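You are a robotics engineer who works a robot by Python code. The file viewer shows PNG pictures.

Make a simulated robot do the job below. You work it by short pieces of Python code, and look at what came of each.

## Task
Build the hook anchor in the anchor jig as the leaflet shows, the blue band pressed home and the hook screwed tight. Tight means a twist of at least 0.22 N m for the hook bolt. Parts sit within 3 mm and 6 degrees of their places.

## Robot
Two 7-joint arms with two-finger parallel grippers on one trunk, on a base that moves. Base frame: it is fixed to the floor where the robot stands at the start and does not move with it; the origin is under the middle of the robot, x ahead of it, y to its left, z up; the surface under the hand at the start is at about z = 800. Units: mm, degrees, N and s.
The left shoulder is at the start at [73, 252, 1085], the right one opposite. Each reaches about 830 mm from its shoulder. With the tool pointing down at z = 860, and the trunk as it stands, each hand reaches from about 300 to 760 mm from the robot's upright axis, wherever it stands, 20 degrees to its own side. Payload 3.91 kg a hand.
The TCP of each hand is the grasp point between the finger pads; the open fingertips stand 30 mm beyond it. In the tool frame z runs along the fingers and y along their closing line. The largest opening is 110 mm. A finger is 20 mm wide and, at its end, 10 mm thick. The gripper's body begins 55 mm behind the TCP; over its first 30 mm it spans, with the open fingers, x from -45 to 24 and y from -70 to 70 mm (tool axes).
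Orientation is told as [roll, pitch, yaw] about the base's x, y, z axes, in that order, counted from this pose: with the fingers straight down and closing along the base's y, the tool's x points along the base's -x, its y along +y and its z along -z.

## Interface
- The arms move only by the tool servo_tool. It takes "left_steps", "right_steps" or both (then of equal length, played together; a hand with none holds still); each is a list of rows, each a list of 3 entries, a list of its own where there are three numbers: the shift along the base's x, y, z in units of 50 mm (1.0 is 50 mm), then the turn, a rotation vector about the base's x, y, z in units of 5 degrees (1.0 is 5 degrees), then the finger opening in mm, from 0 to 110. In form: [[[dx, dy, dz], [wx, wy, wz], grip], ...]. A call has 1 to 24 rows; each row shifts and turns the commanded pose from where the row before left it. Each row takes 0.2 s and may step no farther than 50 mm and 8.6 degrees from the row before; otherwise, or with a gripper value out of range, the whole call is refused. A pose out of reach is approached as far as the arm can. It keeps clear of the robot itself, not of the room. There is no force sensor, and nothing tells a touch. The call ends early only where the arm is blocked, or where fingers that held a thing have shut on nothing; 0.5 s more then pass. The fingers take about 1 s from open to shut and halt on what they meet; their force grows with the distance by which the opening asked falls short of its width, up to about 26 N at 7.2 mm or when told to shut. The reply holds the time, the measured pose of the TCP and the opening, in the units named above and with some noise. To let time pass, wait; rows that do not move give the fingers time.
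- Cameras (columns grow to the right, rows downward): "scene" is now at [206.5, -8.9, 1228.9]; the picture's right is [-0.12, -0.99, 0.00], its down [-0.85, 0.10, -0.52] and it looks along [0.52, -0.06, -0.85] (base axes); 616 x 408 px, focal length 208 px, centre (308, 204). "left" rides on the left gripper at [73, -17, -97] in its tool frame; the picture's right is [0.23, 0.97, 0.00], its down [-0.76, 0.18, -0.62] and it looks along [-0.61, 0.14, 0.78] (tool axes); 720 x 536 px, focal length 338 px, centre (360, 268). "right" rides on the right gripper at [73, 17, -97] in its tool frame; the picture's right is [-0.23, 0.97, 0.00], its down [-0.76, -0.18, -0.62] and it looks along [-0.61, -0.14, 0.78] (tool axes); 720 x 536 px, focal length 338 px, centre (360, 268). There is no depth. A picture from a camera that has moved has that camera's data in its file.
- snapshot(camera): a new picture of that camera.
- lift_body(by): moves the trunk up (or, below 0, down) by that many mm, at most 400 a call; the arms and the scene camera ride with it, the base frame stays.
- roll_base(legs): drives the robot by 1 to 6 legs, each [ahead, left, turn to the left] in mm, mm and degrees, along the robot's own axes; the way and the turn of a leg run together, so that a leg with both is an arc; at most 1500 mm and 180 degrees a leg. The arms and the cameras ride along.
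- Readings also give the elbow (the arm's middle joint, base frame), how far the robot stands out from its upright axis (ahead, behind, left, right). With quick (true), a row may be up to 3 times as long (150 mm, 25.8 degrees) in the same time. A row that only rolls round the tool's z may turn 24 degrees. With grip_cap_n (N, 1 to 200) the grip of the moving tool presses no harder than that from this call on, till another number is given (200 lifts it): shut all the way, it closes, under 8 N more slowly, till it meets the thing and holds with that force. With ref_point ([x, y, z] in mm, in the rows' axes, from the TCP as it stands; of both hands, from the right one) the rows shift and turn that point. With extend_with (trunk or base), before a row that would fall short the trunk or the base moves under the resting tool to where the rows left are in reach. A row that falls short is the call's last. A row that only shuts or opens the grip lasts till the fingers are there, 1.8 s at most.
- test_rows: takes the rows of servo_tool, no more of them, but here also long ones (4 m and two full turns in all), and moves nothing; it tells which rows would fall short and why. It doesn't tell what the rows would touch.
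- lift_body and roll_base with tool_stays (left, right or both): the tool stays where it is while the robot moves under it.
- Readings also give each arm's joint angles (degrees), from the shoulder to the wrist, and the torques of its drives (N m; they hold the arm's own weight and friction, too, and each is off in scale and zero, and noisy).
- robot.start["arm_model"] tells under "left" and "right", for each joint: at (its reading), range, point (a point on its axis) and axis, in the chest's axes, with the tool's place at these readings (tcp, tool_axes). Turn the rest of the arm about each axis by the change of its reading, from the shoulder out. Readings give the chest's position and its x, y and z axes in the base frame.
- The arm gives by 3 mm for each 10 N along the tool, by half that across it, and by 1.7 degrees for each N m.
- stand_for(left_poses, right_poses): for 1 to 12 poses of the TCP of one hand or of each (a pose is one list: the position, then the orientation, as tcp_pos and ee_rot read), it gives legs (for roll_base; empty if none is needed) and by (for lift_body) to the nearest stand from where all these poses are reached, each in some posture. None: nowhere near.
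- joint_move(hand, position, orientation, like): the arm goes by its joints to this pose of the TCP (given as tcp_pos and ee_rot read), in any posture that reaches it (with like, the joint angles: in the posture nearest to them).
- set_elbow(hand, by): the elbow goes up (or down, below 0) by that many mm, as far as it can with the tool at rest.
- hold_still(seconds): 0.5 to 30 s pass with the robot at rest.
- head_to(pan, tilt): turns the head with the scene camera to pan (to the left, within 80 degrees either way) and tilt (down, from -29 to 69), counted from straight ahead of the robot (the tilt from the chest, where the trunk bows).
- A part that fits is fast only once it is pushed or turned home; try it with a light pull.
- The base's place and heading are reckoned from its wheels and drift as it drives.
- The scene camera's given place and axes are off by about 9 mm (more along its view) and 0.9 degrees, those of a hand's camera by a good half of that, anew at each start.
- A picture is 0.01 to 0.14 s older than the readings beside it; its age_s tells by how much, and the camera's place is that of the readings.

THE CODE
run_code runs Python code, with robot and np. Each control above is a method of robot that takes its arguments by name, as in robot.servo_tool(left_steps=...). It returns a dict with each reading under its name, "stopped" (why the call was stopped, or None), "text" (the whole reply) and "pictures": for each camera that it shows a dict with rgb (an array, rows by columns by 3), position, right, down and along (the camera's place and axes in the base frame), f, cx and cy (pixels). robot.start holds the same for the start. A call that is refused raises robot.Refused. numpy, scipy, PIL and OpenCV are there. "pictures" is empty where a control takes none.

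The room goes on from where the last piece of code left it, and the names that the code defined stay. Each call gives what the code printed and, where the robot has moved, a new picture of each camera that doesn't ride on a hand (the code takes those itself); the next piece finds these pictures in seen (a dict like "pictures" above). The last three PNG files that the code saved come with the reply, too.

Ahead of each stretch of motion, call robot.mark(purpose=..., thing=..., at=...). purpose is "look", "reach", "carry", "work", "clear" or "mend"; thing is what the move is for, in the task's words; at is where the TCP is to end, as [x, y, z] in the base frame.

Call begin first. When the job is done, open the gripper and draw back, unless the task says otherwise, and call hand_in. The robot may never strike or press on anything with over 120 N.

Request:
begin()

```text
The code runs in /workdir/runs/start0.
t: 0.0
left_tcp_pos: [495.2, 142.3, 1100.2]
left_ee_rot: [-0.1, 0.0, 0.0]
left_gripper_width: 109.8
left_joint angles: [138.7, 30.8, -78.9, 93.7, 107.6, -108.6, 67.4]
left_joint torques: [18.91, 0.01, 8.12, -2.2, 0.07, 0.09, -0.11]
left_elbow: [358.7, 398.7, 1181.2]
right_tcp_pos: [384.2, -198.7, 1117.7]
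right_ee_rot: [0.0, 0.1, -0.1]
right_gripper_width: 109.9
right_joint angles: [135.7, 44.2, -64.8, 117.1, -61.9, 115.2, -98.0]
right_joint torques: [14.13, -0.95, 6.97, -2.91, 0.01, 0.06, -0.04]
right_elbow: [319.9, -462.1, 1162.9]
trunk travel left (down, up): [-349.0, 165.0]
robot x, y, heading: [-2.1, -0.3, -0.0]
stands out: [544.0, 306.0, 468.0, 538.0]
chest position: [56.0, 0.6, 1095.1]
chest axes: [[0.8591, 0.0, -0.5119], [0.0, 1.0, 0.0], [0.5119, 0.0, 0.8591]]
head pan, tilt: [-6.8, 58.5]
at 0 s; pictures: scene
```

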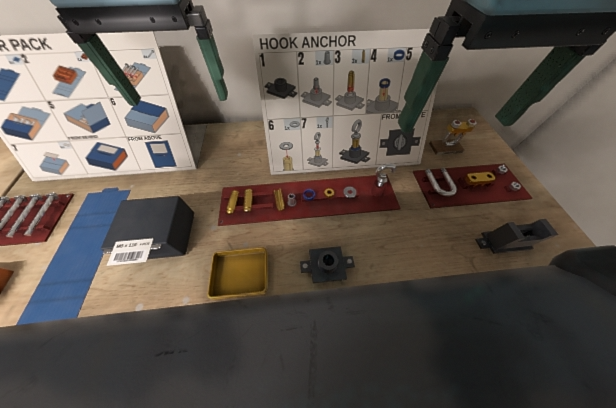

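```python
from PIL import Image
import cv2, json
print({k:(v if k not in('pictures',) else list(v)) for k,v in robot.start.items()})
def save(p,name,scale=1,crop=None):
    im=Image.fromarray(np.array(p['rgb']).astype(np.uint8))
    if crop: im=im.crop(crop)
    if scale!=1: im=im.resize((int(im.width*scale),int(im.height*scale)),Image.LANCZOS)
    im.save(name)
P={}
for c in ['scene','left','right']:
    r=robot.snapshot(camera=c); P[c]=r['pictures'][c]
    print({k:v for k,v in P[c].items() if k!='rgb'})
save(P['scene'],'s.png',4,(200,20,480,300))
save(P['left'],'l.png',2);save(P['right'],'r.png',2)
```

```text
{'stopped': None, 'text': 't: 0.0\nleft_tcp_pos: [495.2, 142.3, 1100.2]\nleft_ee_rot: [-0.1, 0.0, 0.0]\nleft_gripper_width: 109.8\nleft_joint angles: [138.7, 30.8, -78.9, 93.7, 107.6, -108.6, 67.4]\nleft_joint torques: [18.91, 0.01, 8.12, -2.2, 0.07, 0.09, -0.11]\nleft_elbow: [358.7, 398.7, 1181.2]\nright_tcp_pos: [384.2, -198.7, 1117.7]\nright_ee_rot: [0.0, 0.1, -0.1]\nright_gripper_width: 109.9\nright_joint angles: [135.7, 44.2, -64.8, 117.1, -61.9, 115.2, -98.0]\nright_joint torques: [14.13, -0.95, 6.97, -2.91, 0.01, 0.06, -0.04]\nright_elbow: [319.9, -462.1, 1162.9]\ntrunk travel left (down, up): [-349.0, 165.0]\nrobot x, y, heading: [-2.1, -0.3, -0.0]\nstands out: [544.0, 306.0, 468.0, 538.0]\nchest position: [56.0, 0.6, 1095.1]\nchest axes: [[0.8591, 0.0, -0.5119], [0.0, 1.0, 0.0], [0.5119, 0.0, 0.8591]]\nhead pan, tilt: [-6.8, 58.5]', 't': 0.0, 'left_tcp_pos': [495.2, 142.3, 1100.2], 'left_ee_rot': [-0.1, 0.0, 0.0], 'left_gripper_width': 109.8, 'left_joint angles': [138.7, 30.8, -78.9, 93.7, 107.6, -108.6, 67.4], 'left_joint torques': [18.91, 0.01, 8.12, -2.2, 0.07, 0.09, -0.11], 'left_elbow': [358.7, 398.7, 1181.2], 'right_tcp_pos': [384.2, -198.7, 1117.7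], 'right_ee_rot': [0.0, 0.1, -0.1], 'right_gripper_width': 109.9, 'right_joint angles': [135.7, 44.2, -64.8, 117.1, -61.9, 115.2, -98.0], 'right_joint torques': [14.13, -0.95, 6.97, -2.91, 0.01, 0.06, -0.04], 'right_elbow': [319.9, -462.1, 1162.9], 'trunk travel left (down, up)': [-349.0, 165.0], 'robot x, y, heading': [-2.1, -0.3, -0.0], 'stands out': [544.0, 306.0, 468.0, 538.0], 'chest position': [56.0, 0.6, 1095.1], 'chest axes': [[0.8591, 0.0, -0.5119], [0.0, 1.0, 0.0], [0.5119, 0.0, 0.8591]], 'head pan, tilt': [-6.8, 58.5], 'pictures': ['scene', 'right', 'left'], 'arm_model': {'left': {'at': [138.68, 30.75, -78.86, 93.7, 107.56, -108.63, 67.38], 'range': [[-66.0, 170.0], [-23.0, 147.0], [-147.0, 147.0], [2.0, 144.0], [-164.0, 164.0], [-115.0, 115.0], [-172.0, 172.0]], 'point': [[20.0, 182.0, 0.0], [20.0, 252.0, 0.0], [76.7, 303.1, 64.4], [214.4, 396.9, 229.9], [246.4, 324.6, 295.6], [277.6, 141.9, 392.0], [305.7, 141.9, 344.8]], 'axis': [[0.0, -1.0, 0.0], [-0.751, 0.0, 0.6603], [-0.5674, -0.5114, -0.6454], [0.8021, -0.166, -0.5736], [-0.1491, 0.8744, -0.4617], [-0.7933, -0.3845, -0.472], [-0.5116, 0.0009, 0.8592]], 'slides': [False, False, False, False, False, False, False], 'tcp': [374.8, 141.8, 228.8], 'tool_axes': [[-0.8592, 0.0001, -0.5116], [0.0005, 1.0, -0.0008], [0.5116, -0.0009, -0.8592]]}, 'right': {'at': [135.66, 44.16, -64.76, 117.09, -61.89, 115.16, -98.03], 'range': [[-66.0, 170.0], [-23.0, 147.0], [-147.0, 147.0], [2.0, 144.0], [-164.0, 164.0], [-115.0, 115.0], [-172.0, 172.0]], 'point': [[20.0, -182.0, 0.0], [20.0, -252.0, 0.0], [70.1, -321.6, 51.2], [190.9, -464.4, 193.2], [195.6, -386.2, 259.7], [173.1, -199.2, 350.2], [201.2, -199.1, 302.9]], 'axis': [[0.0, -1.0, 0.0], [0.7153, 0.0, -0.6989], [0.5014, -0.6967, 0.5131], [-0.8546, -0.3059, 0.4197],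 [-0.1077, 0.895, 0.4329], [-0.8508, 0.1423, -0.5059], [0.5113, 0.0022, -0.8594]], 'slides': [False, False, False, False, False, False, False], 'tcp': [270.2, -198.8, 186.9], 'tool_axes': [[-0.8594, 0.0026, -0.5113], [0.0011, 1.0, 0.0032], [0.5113, 0.0022, -0.8594]]}}}
{'position': array([ 206.5,   -8.9, 1228.9]), 'right': array([-0.1191, -0.9929,  0.    ]), 'down': array([-0.8469,  0.1016, -0.5219]), 'along': array([ 0.5182, -0.0622, -0.853 ]), 'f': 208.5, 'cx': 308.0, 'cy': 204.0, 'age_s': 0.02}
{'position': array([ 423.5,  126.7, 1196.2]), 'right': array([-2.249e-01,  9.744e-01, -6.000e-04]), 'down': array([0.7622, 0.1763, 0.6228]), 'along': array([ 0.607 ,  0.1397, -0.7823]), 'f': 338.1, 'cx': 360.0, 'cy': 268.0, 'age_s': 0.052}
{'position': array([ 310. , -182. , 1213.8]), 'right': array([0.231 , 0.9729, 0.0018]), 'down': array([ 0.762 , -0.182 ,  0.6214]), 'along': array([ 0.6049, -0.1422, -0.7834]), 'f': 338.1, 'cx': 360.0, 'cy': 268.0, 'age_s': 0.045}
at 0 s; pictures: s.png, l.png, r.png
```

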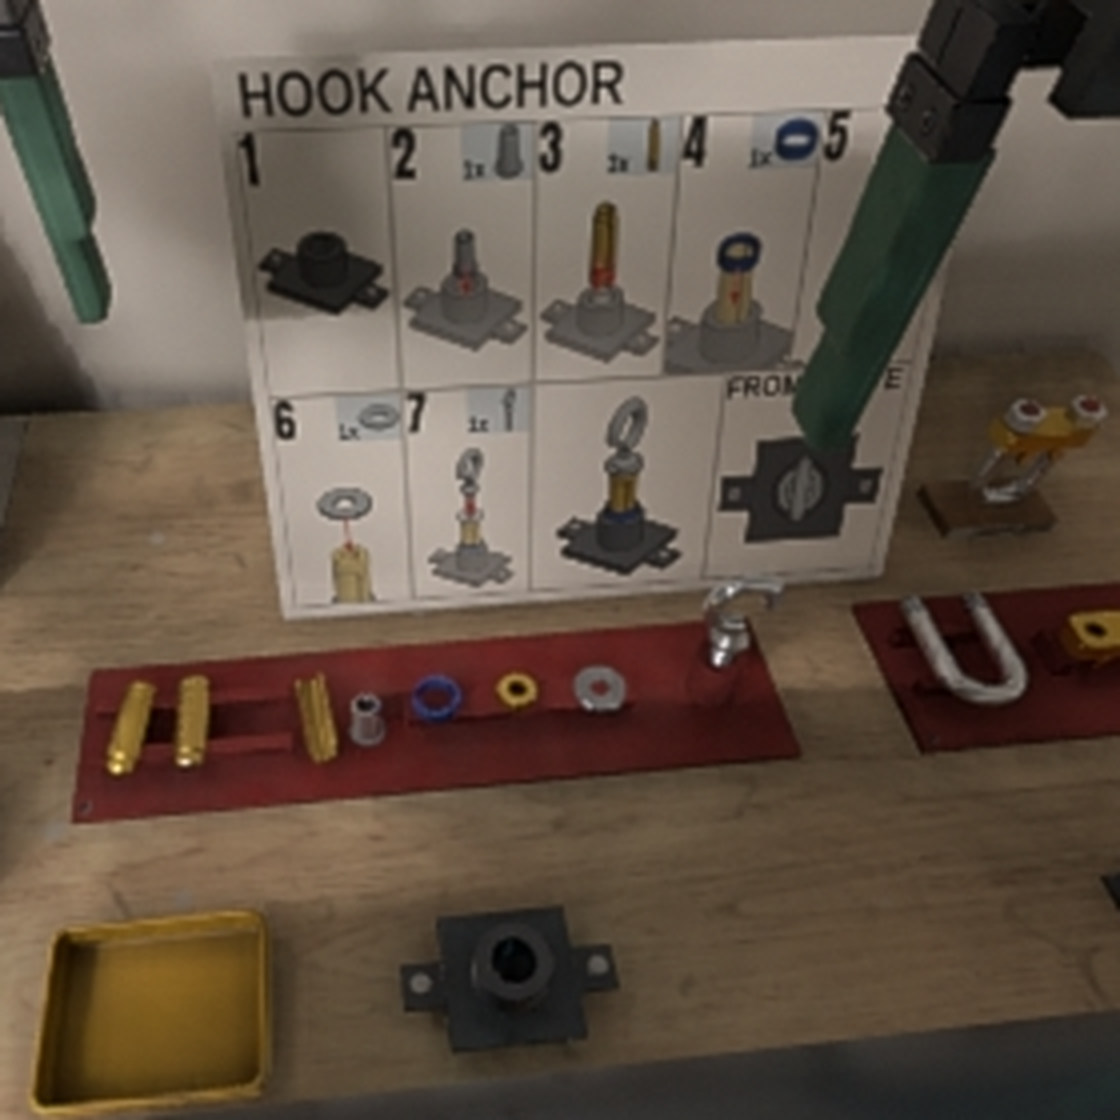

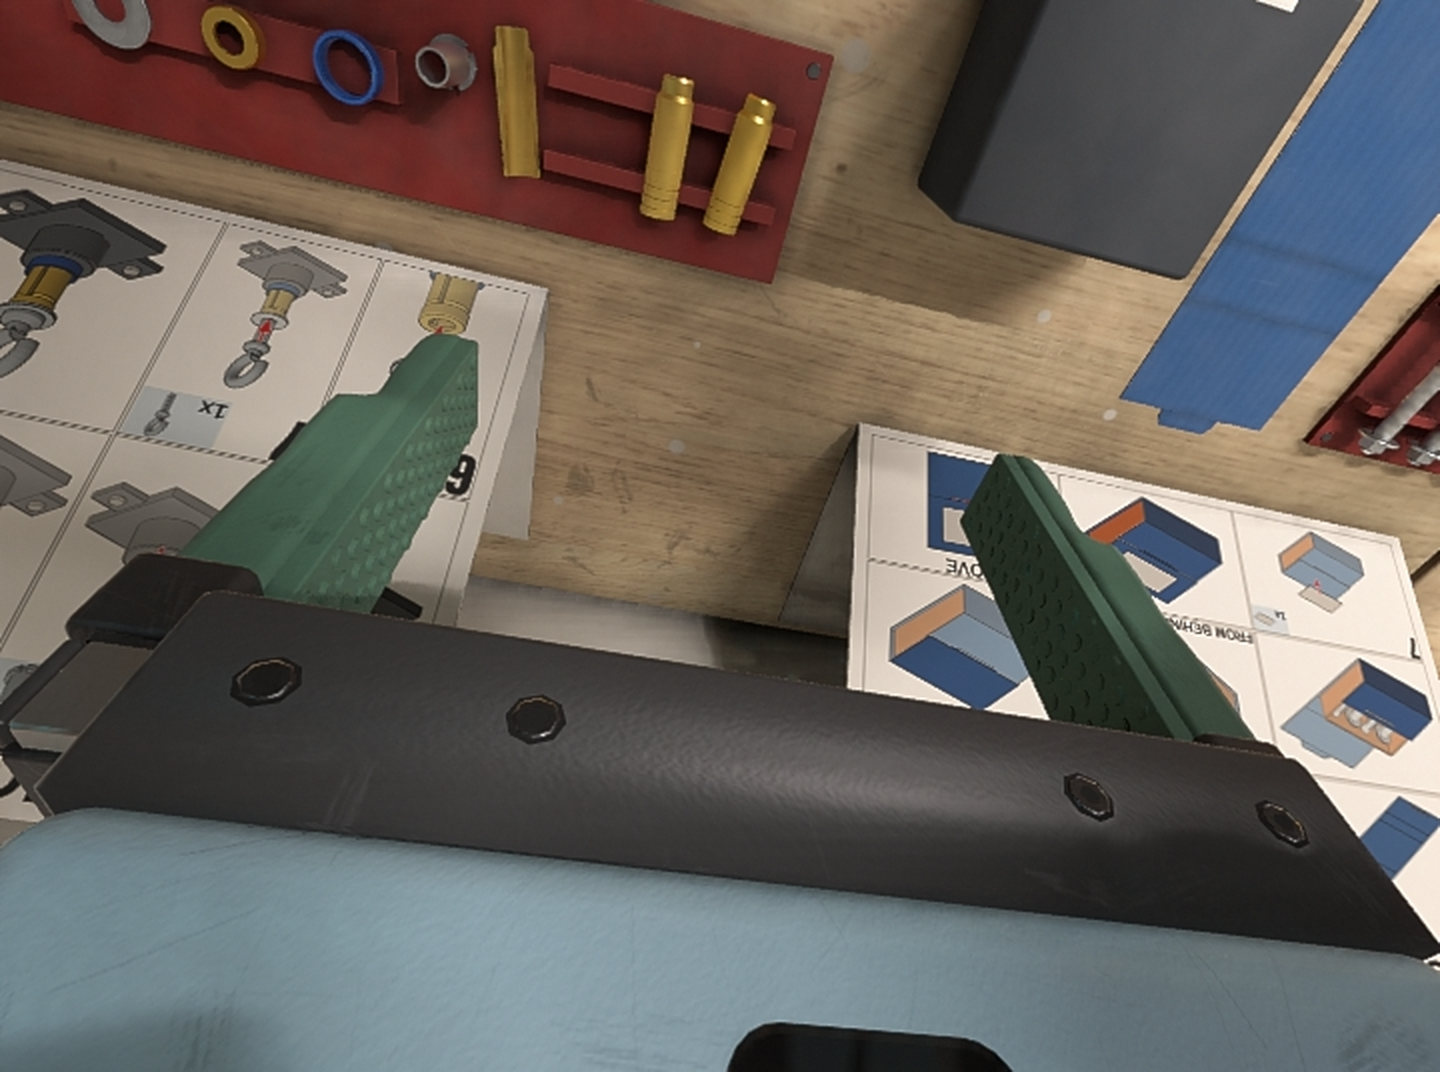

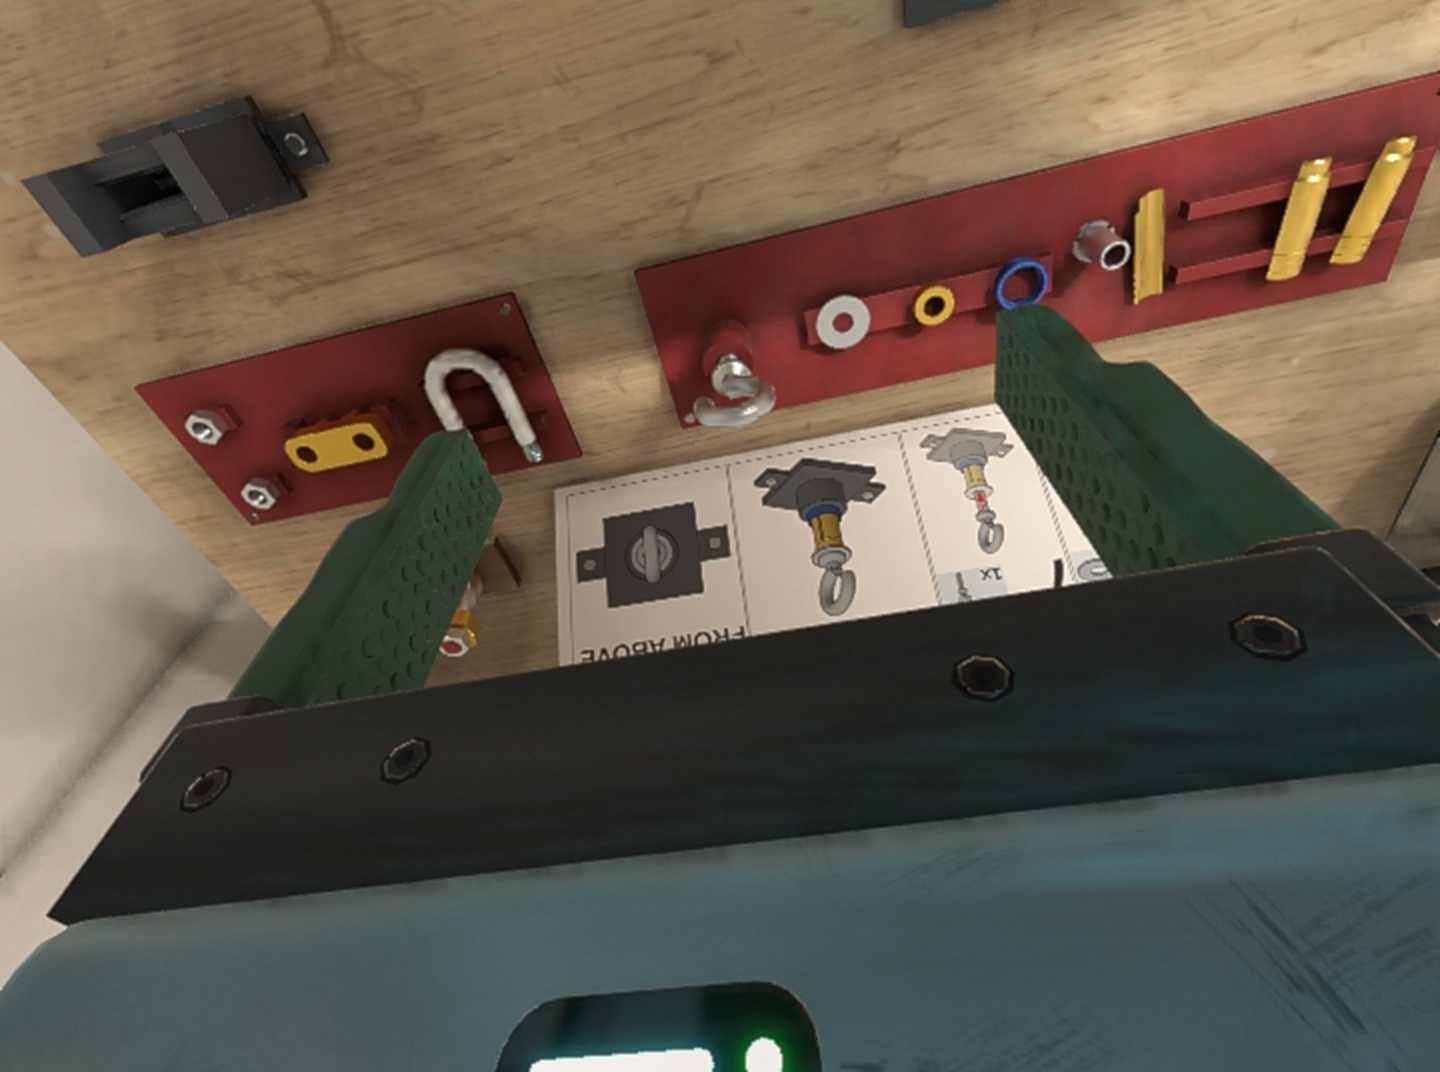

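```python
def snap(c,n=1):
    ims=[]
    for i in range(n):
        r=robot.snapshot(camera=c); p=r['pictures'][c]; ims.append(np.array(p['rgb']).astype(float))
    p=dict(p); p['rgb']=np.clip(np.mean(ims,0),0,255); p['r']={k:v for k,v in r.items() if k not in('pictures','text')}
    return p
S0=snap('scene',8);L0=snap('left',5);R0=snap('right',5)
save(S0,'s.png',8,(250,30,440,180))
save(L0,'l.png',4,(0,0,420,160))
save(R0,'r.png',4,(320,50,720,330))
print(S0['r'])
```

```text
{'stopped': None, 'taken': ''}
at 0 s; pictures: s.png, l.png, r.png
```

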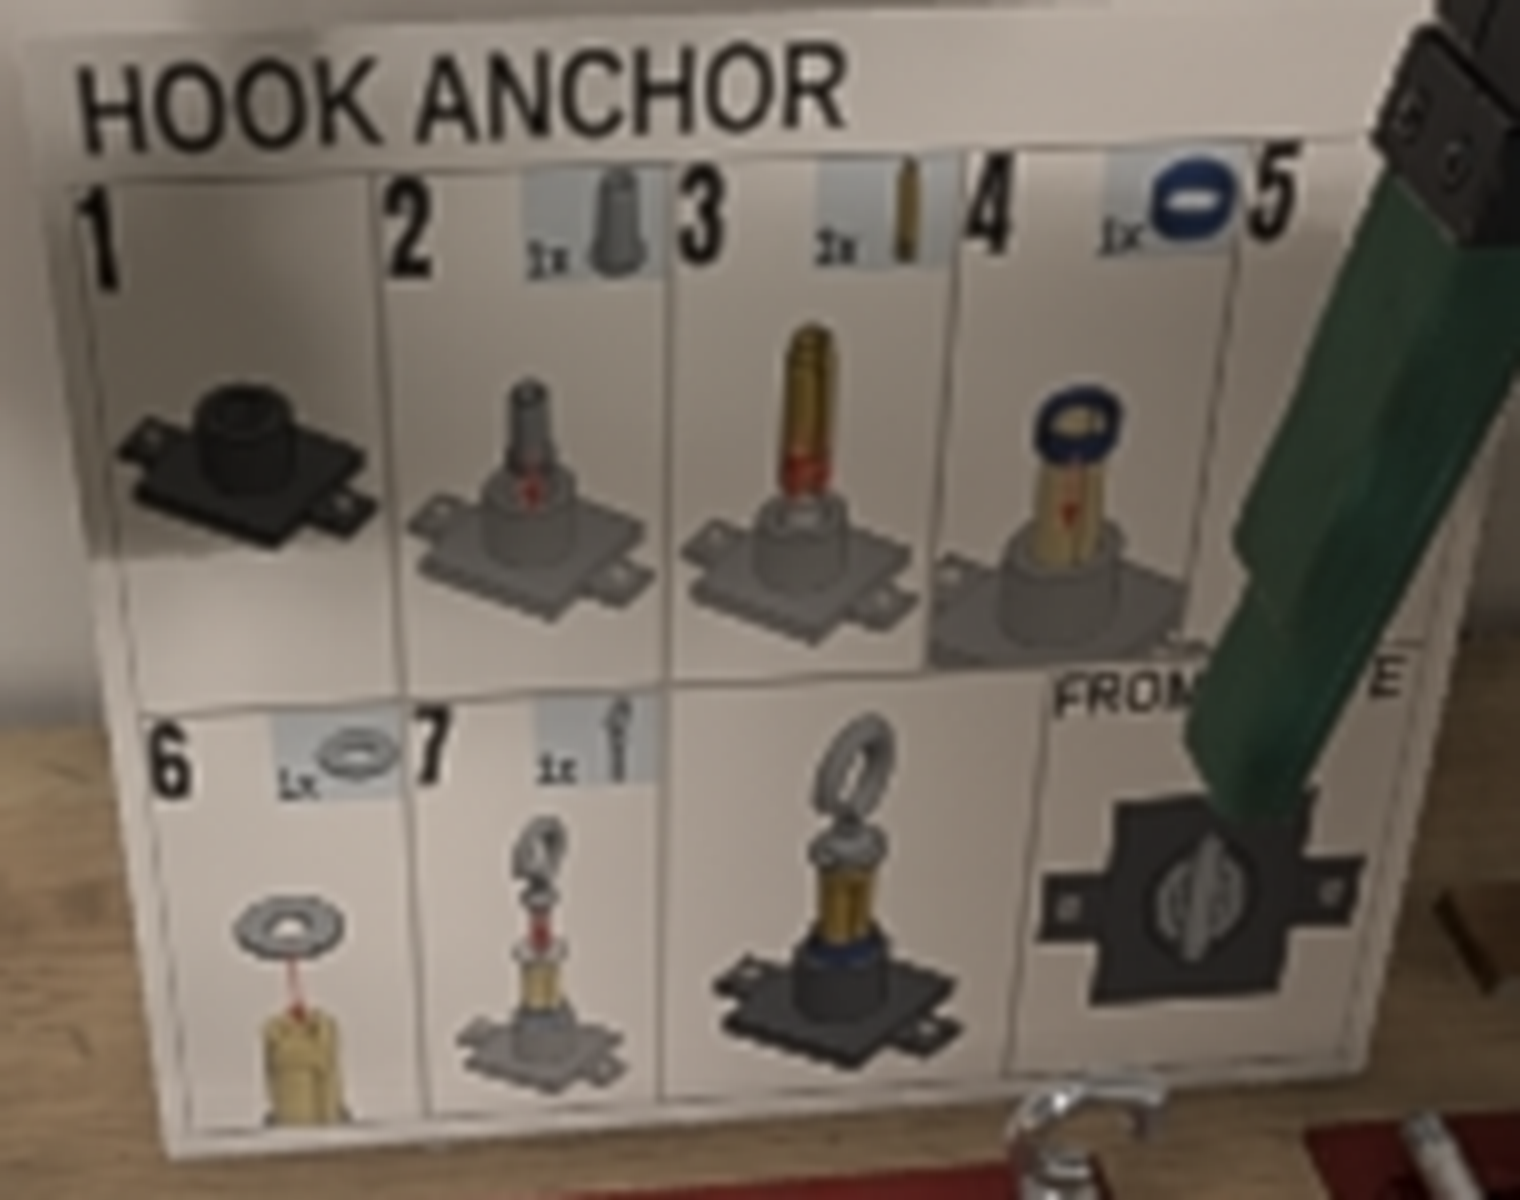

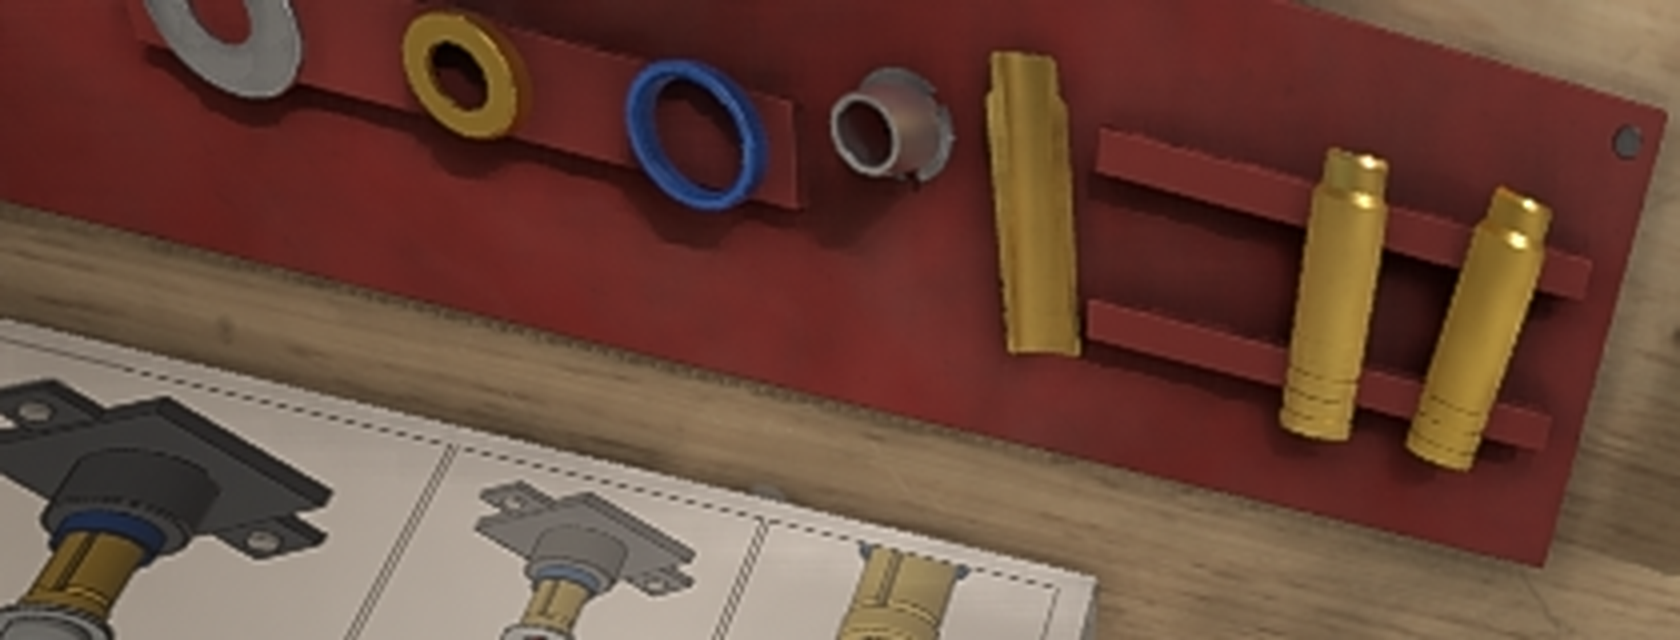

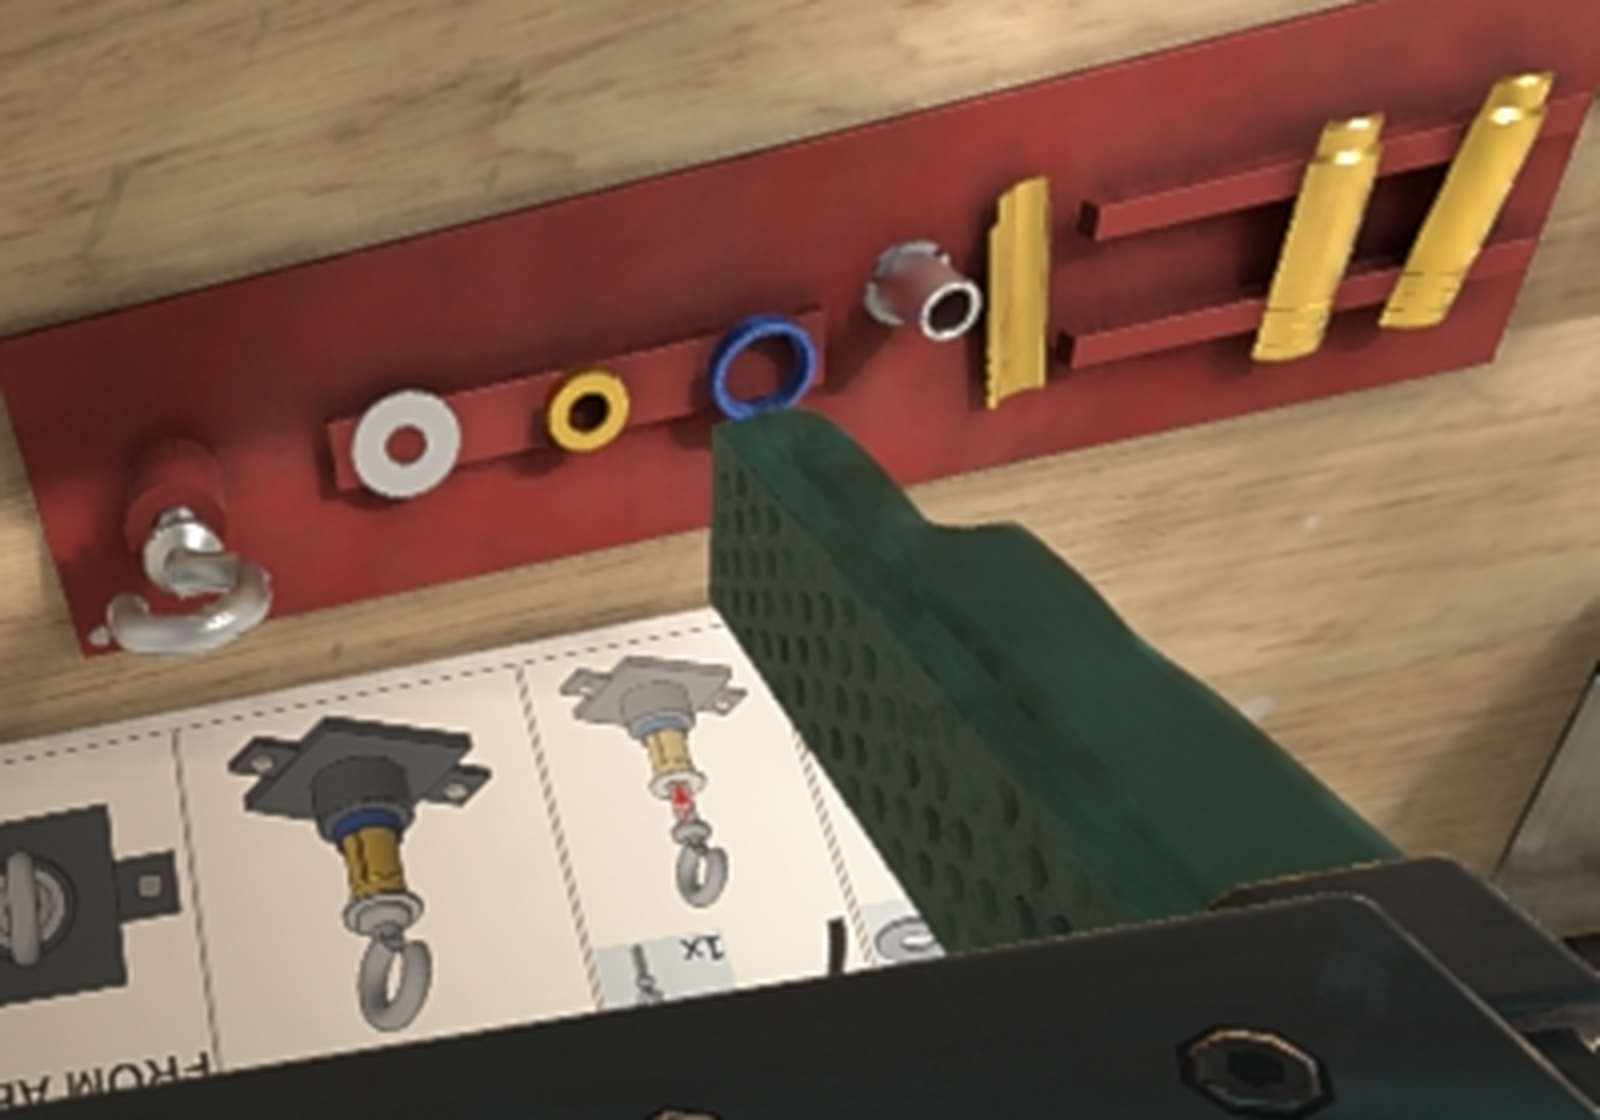

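```python
from scipy.spatial.transform import Rotation as Rot
np.set_printoptions(precision=2,suppress=True,linewidth=150)
def ray(p,u,v):
    d=np.array(p['along'])+np.array(p['right'])*(u-p['cx'])/p['f']+np.array(p['down'])*(v-p['cy'])/p['f']
    return np.array(p['position'],float),d/np.linalg.norm(d)
def onz(p,u,v,z):
    o,d=ray(p,u,v); return o+d*(z-o[2])/d[2]
def proj(p,X):
    d=np.array(X,float)-np.array(p['position']); z=d@p['along']
    return np.stack([p['cx']+p['f']*(d@p['right'])/z,p['cy']+p['f']*(d@p['down'])/z],-1)
def tri(*obs):
    A=np.zeros((3,3));b=np.zeros(3);rs=[]
    for p,u,v in obs:
        o,d=ray(p,u,v);M=np.eye(3)-np.outer(d,d);A+=M;b+=M@o;rs.append((o,M))
    X=np.linalg.solve(A,b)
    return X,[round(float(np.linalg.norm(M@(X-o))),1) for o,M in rs]
l=lambda x,y:(L0,x/4,y/4); r_=lambda x,y:(R0,x/4+320,y/4+50); s=lambda x,y:(S0,x/4+200,y/4+20)
pts={'blue':(l(692,135),r_(763,372),s(437,695)),
'yellow':(l(460,75),r_(588,412),s(517,688)),
'conetop':(l(865,135),r_(950,310),s(366,703)),
'matBL':(l(1543,566),r_(1494,360),s(91,669)),
'railend1':(l(1100,148),r_(1097,222),s(293,738)),
'railend2':(l(1091,320),r_(1077,348),s(295,693)),
'shA_end':(l(1442,462),r_(1413,323),s(141,683)),
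'shB_end':(l(1317,433),r_(1286,356),s(195,677)),
'shA_neck':(l(1525,195),r_(1527,78),s(121,772)),
'shB_neck':(l(1357,155),r_(1355,118),s(189,767)),
'shC_end':(l(1044,352),r_(1016,395),s(312,677)),
'shC_neck':(l(1025,54),r_(1025,185),s(324,760)),
}
for k,v in pts.items(): print(k,tri(*v[:2]),tri(*v))
print('jig',onz(*s(513,958),830),onz(*s(513,958),840), onz(*s(420,984),805),onz(*s(597,964),805))
for q in [(91,669),(73,822),(800,755),(284,618),(884,575),(215,60)]: print(q,onz(*s(*q),800))
print(robot.hold_still.__doc__)
```

```text
blue (array([484.96, -38.72, 807.52]), [3.8, 3.8]) (array([485.08, -41.11, 811.53]), [3.8, 5.8, 5.4])
yellow (array([485.12, -89.76, 807.32]), [3.7, 3.7]) (array([485.23, -91.2 , 810.78]), [3.3, 5.4, 4.2])
conetop (array([473.37,   6.  , 822.31]), [4.1, 4.1]) (array([473.62,   2.65, 826.9 ]), [4.4, 6.4, 6.5])
matBL (array([541.23, 187.  , 790.01]), [4.2, 4.2]) (array([539.65, 178.25, 798.57]), [6.9, 7.4, 9.8])
railend1 (array([466.49,  54.07, 800.36]), [4.0, 4.0]) (array([466.88,  49.23, 806.72]), [5.4, 6.9, 8.1])
railend2 (array([503.36,  54.8 , 800.59]), [4.8, 4.8]) (array([502.95,  49.19, 804.55]), [6.3, 7.6, 9.2])
shA_end (array([517.73, 150.75, 800.17]), [3.8, 3.8]) (array([516.85, 142.7 , 808.43]), [6.9, 7.2, 10.1])
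shB_end (array([518.33, 115.9 , 801.48]), [3.2, 3.2]) (array([517.7 , 109.22, 808.38]), [6.2, 6.4, 9.4])
shA_neck (array([453.07, 156.41, 803.5 ]), [3.2, 3.2]) (array([453.53, 148.73, 811.16]), [6.4, 6.6, 9.4])
shB_neck (array([453.66, 115.03, 803.22]), [4.0, 4.0]) (array([454.11, 109.4 , 808.92]), [5.4, 6.7, 7.9])
shC_end (array([515.62,  41.99, 795.64]), [4.0, 4.0]) (array([515.27,  37.19, 800.68]), [5.4, 6.7, 8.2])
shC_neck (array([452.62,  34.7 , 796.55]), [3.7, 3.7]) (array([453.14,  30.93, 801.87]), [4.5, 6.2, 6.7])
jig [319.58 -61.82 830.  ] [316.75 -60.49 840.  ] [319.21 -16.34 805.  ] [ 318.52 -107.19  805.  ]
(91, 669) [542.26 168.57 800.  ]
(73, 822) [434.54 168.78 800.  ]
(800, 755) [ 427.85 -255.86  800.  ]
(284, 618) [569.35  45.94 800.  ]
(884, 575) [ 558.37 -362.36  800.  ]
(215, 60) [1439.06  104.61  800.  ]
None
at 0 s; pictures: none, as the robot has not moved
```

```python
RT0=np.diag([-1.,1,-1])
def e2R(e): return Rot.from_euler('xyz',e,degrees=True).as_matrix()@RT0
def R2e(R): return Rot.from_matrix(R@RT0.T).as_euler('xyz',degrees=True)
def rv(v): return Rot.from_rotvec(np.radians(v)).as_matrix()
AM=robot.start['arm_model']
ST={k:v for k,v in robot.start.items() if k not in('pictures','text','arm_model')}
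def fk(h,q,st=None,off=np.zeros(3),full=False):
    st=st or ST; m=AM[h]; R=np.eye(3); t=np.zeros(3); ps=[];axs=[]
    for i in range(7):
        a=np.array(m['axis'][i]);a=a/np.linalg.norm(a);p=np.array(m['point'][i])
        ps.append(R@p+t);axs.append(R@a)
        Ri=rv(a*(q[i]-m['at'][i])); t=R@(p-Ri@p)+t; R=R@Ri
    C=np.array(st['chest axes']).T; c=np.array(st['chest position'])+off
    X=C@(R@np.array(m['tcp'])+t)+c; RR=C@R@np.array(m['tool_axes']).T
    if full: return X,RR,np.array(ps)@C.T+c,np.array(axs)@C.T
    return X,RR
for h in['left','right']:
    X,RR,ps,axs=fk(h,ST[h+'_joint angles'],full=True);print(X,R2e(RR));print(ps)
def T(r): print(r['text'])
J=np.array([319,-61,880.])
def pl(az,tilt=55):
    R=e2R([0,tilt,az]); p=J-R[:,2]*30
    return [*map(float,p),0.,float(tilt),float(az)]
T(robot.stand_for(right_poses=[[473,5,840,0,0,0],[319,-61,860,0,0,0],[319,-61,860,0,0,90],[319,-61,1000,0,0,0],[319,-61,930,0,0,-90],[319,-61,930,0,0,180]]))
for az in [60,90,120,150,180]:
    print(az);T(robot.stand_for(left_poses=[pl(az)]));T(robot.stand_for(right_poses=[pl(-az)]))
T(robot.stand_for(left_poses=[[440,150,830,0,-35,0],[440,35,830,0,-35,0]]))
T(robot.stand_for(right_poses=[[440,115,830,0,-35,0],[440,35,830,0,-35,0]]))
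```

```text
[ 495.15  142.68 1099.77] [-0.08  0.04  0.06]
[[  73.18  182.6  1084.86]
 [  73.18  252.6  1084.86]
 [ 154.81  303.77 1111.18]
 [ 357.73  397.76 1182.9 ]
 [ 418.93  325.51 1222.94]
 [ 495.26  142.87 1289.73]
 [ 495.22  142.84 1234.79]]
[ 383.81 -198.57 1117.38] [ 0.06  0.02 -0.22]
[[  73.18 -181.4  1084.86]
 [  73.18 -251.4  1084.86]
 [ 142.37 -321.05 1103.24]
 [ 318.71 -463.97 1163.47]
 [ 356.83 -385.78 1218.18]
 [ 383.93 -198.76 1307.38]
 [ 383.87 -198.72 1252.36]]
legs: []
by: 0.0
60
legs: []
by: 0.0
legs: []
by: 0.0
90
legs: []
by: 0.0
legs: []
by: 0.0
120
legs: []
by: 100.0
legs: []
by: 100.0
150
legs: []
by: 100.0
legs: [[0.0, -75.0, 0.0]]
by: 100.0
180
legs: []
by: 100.0
legs: []
by: 100.0
legs: []
by: 0.0
legs: []
by: 0.0
at 0 s; pictures: scene
```

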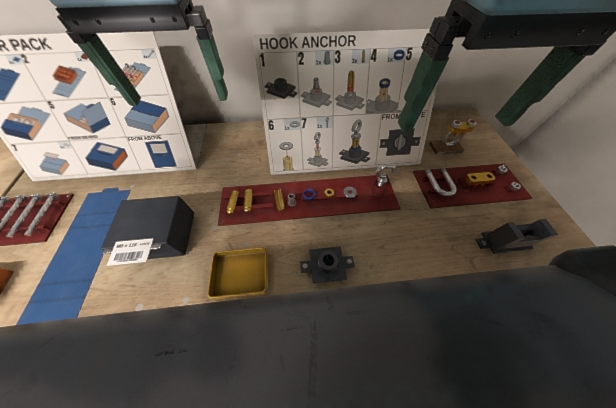

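```python
from scipy.spatial.transform import Slerp
from scipy.interpolate import CubicSpline, PchipInterpolator
CMD={h:[np.array(ST[h+'_tcp_pos'],float),e2R(ST[h+'_ee_rot']),110.] for h in['left','right']}
def upd(r,show=True,hs=('left','right')):
    global ST
    ST={k:v for k,v in r.items() if k not in('pictures','text')}
    if show:
        print('t',ST['t'],'stopped',ST['stopped'],'chest',ST['chest position'])
        for h in hs: print(h,ST[h+'_tcp_pos'],ST[h+'_ee_rot'],'w',ST[h+'_gripper_width'],'| cmd',CMD[h][0],R2e(CMD[h][1]),'\n   q',ST[h+'_joint angles'],'tq',ST[h+'_joint torques'])
        if ST['stopped']: print(r['text'])
def plan(h,wps,v=38,w=7.5,n=None,start=None):
    """wps: list of (pos,R or euler or None,grip or None); smooth path; returns list of absolute poses"""
    p0,R0_,g0=start or CMD[h]; Ps=[p0];Rs=[R0_];G=[g0]
    for wp in wps:
        p,R,g=(list(wp)+[None,None])[:3]
        Ps.append(Ps[-1] if p is None else np.array(p,float))
        Rs.append(Rs[-1] if R is None else (np.array(R) if np.ndim(R)==2 else e2R(R)));G.append(G[-1] if g is None else g)
    d=[max(np.linalg.norm(Ps[i+1]-Ps[i])/v,np.degrees(Rot.from_matrix(Rs[i+1]@Rs[i].T).magnitude())/w,0.05) for i in range(len(Ps)-1)]
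    s=np.r_[0,np.cumsum(d)]; fp=PchipInterpolator(s,np.array(Ps)); fr=Slerp(s,Rot.from_matrix(np.array(Rs)))
    N=n or int(np.ceil(s[-1]+ (1 if s[-1]>1 else 0)))
    while True:
        wt=np.ones(N)
        if N>=3: wt[0]=.55;wt[-1]=.45
        ss=np.clip(np.cumsum(wt)/wt.sum()*s[-1],0,s[-1])
        out=[(fp(x),fr(x).as_matrix(),float(np.interp(x,s,G))) for x in ss]
        pp=np.array([p0]+[o[0] for o in out]);RR=[R0_]+[o[1] for o in out]
        if np.linalg.norm(np.diff(pp,axis=0),axis=1).max()<49.5 and max(np.degrees(Rot.from_matrix(RR[i+1]@RR[i].T).magnitude()) for i in range(N))<8.5: return out
        N+=1
def torows(h,poses,start=None):
    p,R,g=start or CMD[h];rows=[]
    for p2,R2,g2 in poses:
        rows.append([[float(x) for x in (p2-p)/50],[float(x) for x in np.degrees(Rot.from_matrix(R2@R.T).as_rotvec())/5],float(g2)]);p,R=p2,R2
    return rows
def run(show=True,**kw):
    ps={h:list(kw.pop(h)) for h in['left','right'] if h in kw}
    N=max(len(v) for v in ps.values())
    for h in ps: ps[h]+= [ps[h][-1]]*(N-len(ps[h]))
    k=int(np.ceil(N/24)); m=int(np.ceil(N/k))
    for i in range(0,N,m):
        r=robot.servo_tool(**{h+'_steps':torows(h,ps[h][i:i+m]) for h in ps},**kw)
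        for h in ps: CMD[h]=list(ps[h][i:i+m][-1])
        bad=r['stopped'] or 'short' in r['text']
        upd(r,show and (bad or i+m>=N),tuple(ps))
        if bad:
            print('!!',r['text']);break
    return r
def go(h,*wps,v=38,w=7.5,n=None,show=True,**kw): return run(show=show,**{h:plan(h,wps,v,w,n)},**kw)
def test(h,*wps,**k):
    ps=plan(h,wps,**k)
    if len(ps)>24: ps=[ps[int(round(i))] for i in np.linspace(0,len(ps)-1,24)]
    print(robot.test_rows(**{h+'_steps':torows(h,ps)})['text'])
def grip(h,g,**kw): return run(**{h:[(CMD[h][0],CMD[h][1],g)]},**kw)
def mark(p,t,at): robot.mark(purpose=p,thing=t,at=[float(x) for x in at])
VIEWS=[]
def snap(c,n=4):
    ps=[robot.snapshot(camera=c)['pictures'][c] for i in range(n)]
    p=dict(ps[-1]); p['rgb']=np.clip(np.mean([np.array(q['rgb']).astype(float) for q in ps],0),0,255)
    for k in['position','right','down','along']: p[k]=np.mean([q[k] for q in ps],0)
    p['sd']=np.std([q['position'] for q in ps],0);p['cam']=c;p['st']=dict(ST);p['id']=len(VIEWS)
    if c!='scene': p['cmd']=[np.array(x) for x in CMD[c]]
    VIEWS.append(p);return p
S0=snap('scene',6);L0=snap('left');R0=snap('right');print(L0['sd'],R0['sd'],L0['position'],R0['position'])
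test('right',([372,-72,935],[0,0,0],45),([470,5,885],))
mark('reach','cone nut',[470,5,885])
r=go('right',([372,-72,935],[0,0,0],45));print(r['text'],list(r['pictures']))
R1=snap('right');save(R1,'r.png',2)
S1=snap('scene',6)
```

```text
[0. 0. 0.] [0. 0. 0.] [ 423.5  126.7 1196.2] [ 310.  -182.  1213.8]
every row is in reach
t 2.0 stopped None chest [57.1, -0.0, 1095.5]
right [371.4, -72.7, 936.3] [0.2, -0.3, -0.1] w 44.6 | cmd [372. -72. 935.] [0. 0. 0.] 
   q [127.9, 27.9, -89.0, 125.1, -82.7, 89.8, -82.5] tq [14.94, 0.66, 7.91, -0.97, -0.03, 0.0, -0.1]
t: 2.0
left_tcp_pos: [494.4, 142.0, 1100.6]
left_ee_rot: [-0.1, 0.0, 0.0]
left_gripper_width: 109.8
left_joint angles: [138.9, 30.7, -78.8, 93.6, 107.6, -108.7, 67.4]
left_joint torques: [18.08, -0.28, 7.96, -2.06, 0.08, 0.11, -0.12]
left_elbow: [358.7, 398.7, 1181.2]
right_tcp_pos: [371.4, -72.7, 936.3]
right_ee_rot: [0.2, -0.3, -0.1]
right_gripper_width: 44.6
right_joint angles: [127.9, 27.9, -89.0, 125.1, -82.7, 89.8, -82.5]
right_joint torques: [14.94, 0.66, 7.91, -0.97, -0.03, 0.0, -0.1]
right_elbow: [380.7, -383.7, 1124.1]
right joints allow a turn about the tool's z of: [270.0, -90.0]
trunk travel left (down, up): [-349.0, 165.0]
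robot x, y, heading: [-2.1, -0.3, -0.0]
stands out: [544.0, 307.0, 468.0, 440.0]
chest position: [57.1, -0.0, 1095.5]
chest axes: [[0.8585, 0.0, -0.5127], [0.0, 1.0, 0.0001], [0.5127, -0.0001, 0.8585]]
head pan, tilt: [-6.8, 58.5] []
at 2 s; pictures: scene, r.png
```

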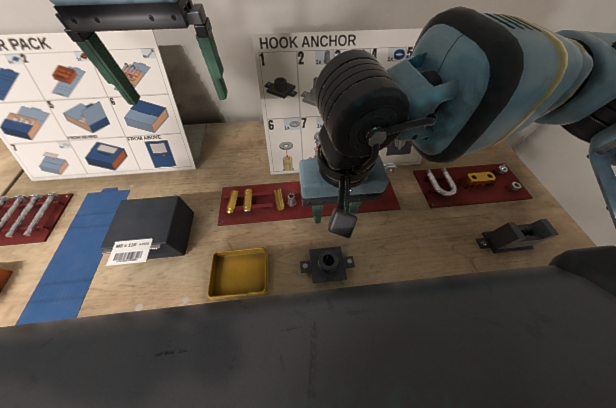

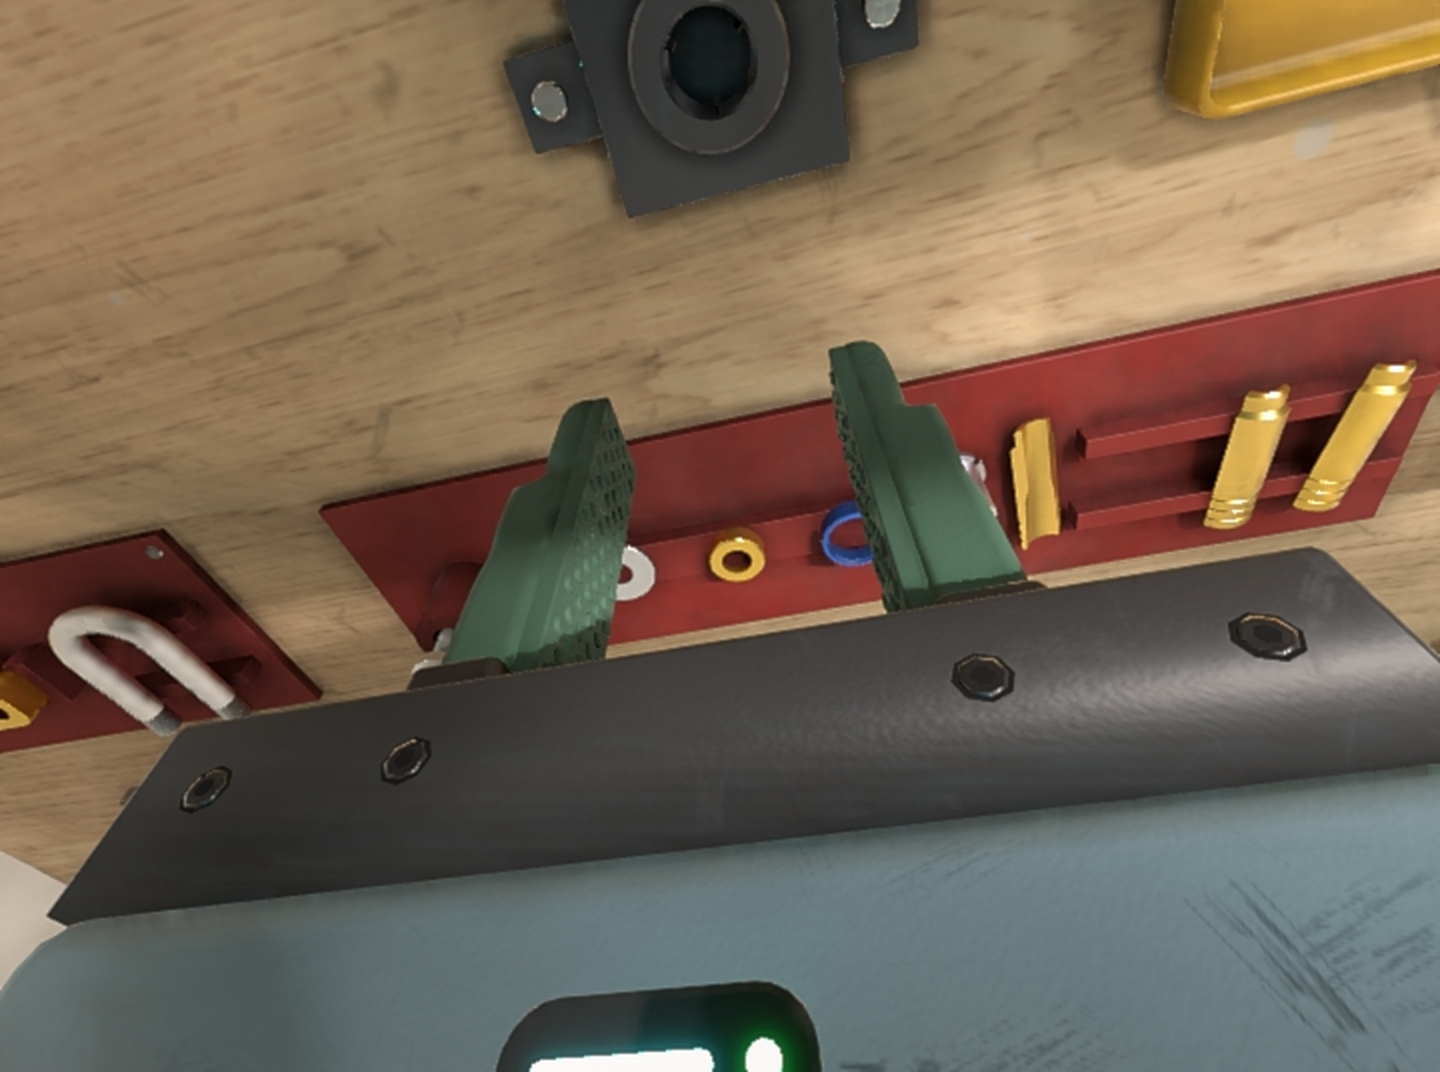

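```python
from PIL import ImageDraw
def ortho(p,c,half=30,res=12,gain=1,gam=1,grid=10,U=(0,-1,0),V=(-1,0,0),hv=None):
    # plane view about c: right = U (default -y), down = V (default -x)
    c=np.array(c,float);U=np.array(U,float);V=np.array(V,float);hv=hv or half
    a=(np.arange(int(2*half*res))+.5)/res-half;b=(np.arange(int(2*hv*res))+.5)/res-hv
    X=c+a[None,:,None]*U+b[:,None,None]*V
    uv=proj(p,X)-.5
    im=cv2.remap(np.array(p['rgb'],np.float32),uv[...,0].astype(np.float32),uv[...,1].astype(np.float32),cv2.INTER_CUBIC)
    im=np.clip(255*(np.clip(im*gain/255,0,1))**gam,0,255).astype(np.uint8)
    im=Image.fromarray(im);d=ImageDraw.Draw(im,'RGBA')
    if grid:
        for k in np.arange(-(half//grid)*grid,half+.1,grid):
            x=(k+half)*res;d.line([(x,0),(x,im.height)],fill=(0,255,0,70));i=np.argmax(abs(U));d.text((x+2,2),'%.0f'%(c+k*U)[i],fill=(0,255,255,255))
        for k in np.arange(-(hv//grid)*grid,hv+.1,grid):
            y=(k+hv)*res;d.line([(0,y),(im.width,y)],fill=(0,255,0,70));i=np.argmax(abs(V));d.text((2,y+2),'%.0f'%(c+k*V)[i],fill=(0,255,255,255))
    return im
def hcat(ims,name):
    W=sum(i.width for i in ims);H=max(i.height for i in ims);o=Image.new('RGB',(W,H));x=0
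    for i in ims:o.paste(i,(x,0));x+=i.width
    o.save(name)
def crop(p,box,scale=6,gain=1,gam=1,pts=None,lines=None):
    a=np.clip(255*np.clip(np.array(p['rgb'])*gain/255,0,1)**gam,0,255).astype(np.uint8)
    im=Image.fromarray(a).crop(box);im=im.resize((int(im.width*scale),int(im.height*scale)),Image.BICUBIC);d=ImageDraw.Draw(im,'RGBA')
    if pts is not None:
        for X in pts:
            u,v=(proj(p,X)-box[:2])*scale;d.ellipse([u-2,v-2,u+2,v+2],fill=(0,255,0,255))
    for Ln in lines or []:
        uv=(proj(p,np.array(Ln))-box[:2])*scale;d.line([tuple(x) for x in uv],fill=(0,255,0,200))
    return im
R1=snap('right',12)
hcat([ortho(R1,[317,-61,830],30,13,gain=2.5,gam=.7),ortho(S1,[317,-61,830],30,13,gain=2.5,gam=.7)],'a.png')
crop(R1,(290,0,430,115),9,gain=2.5,gam=.7).save('b.png')
```

```text
at 2 s; pictures: a.png, b.png
```

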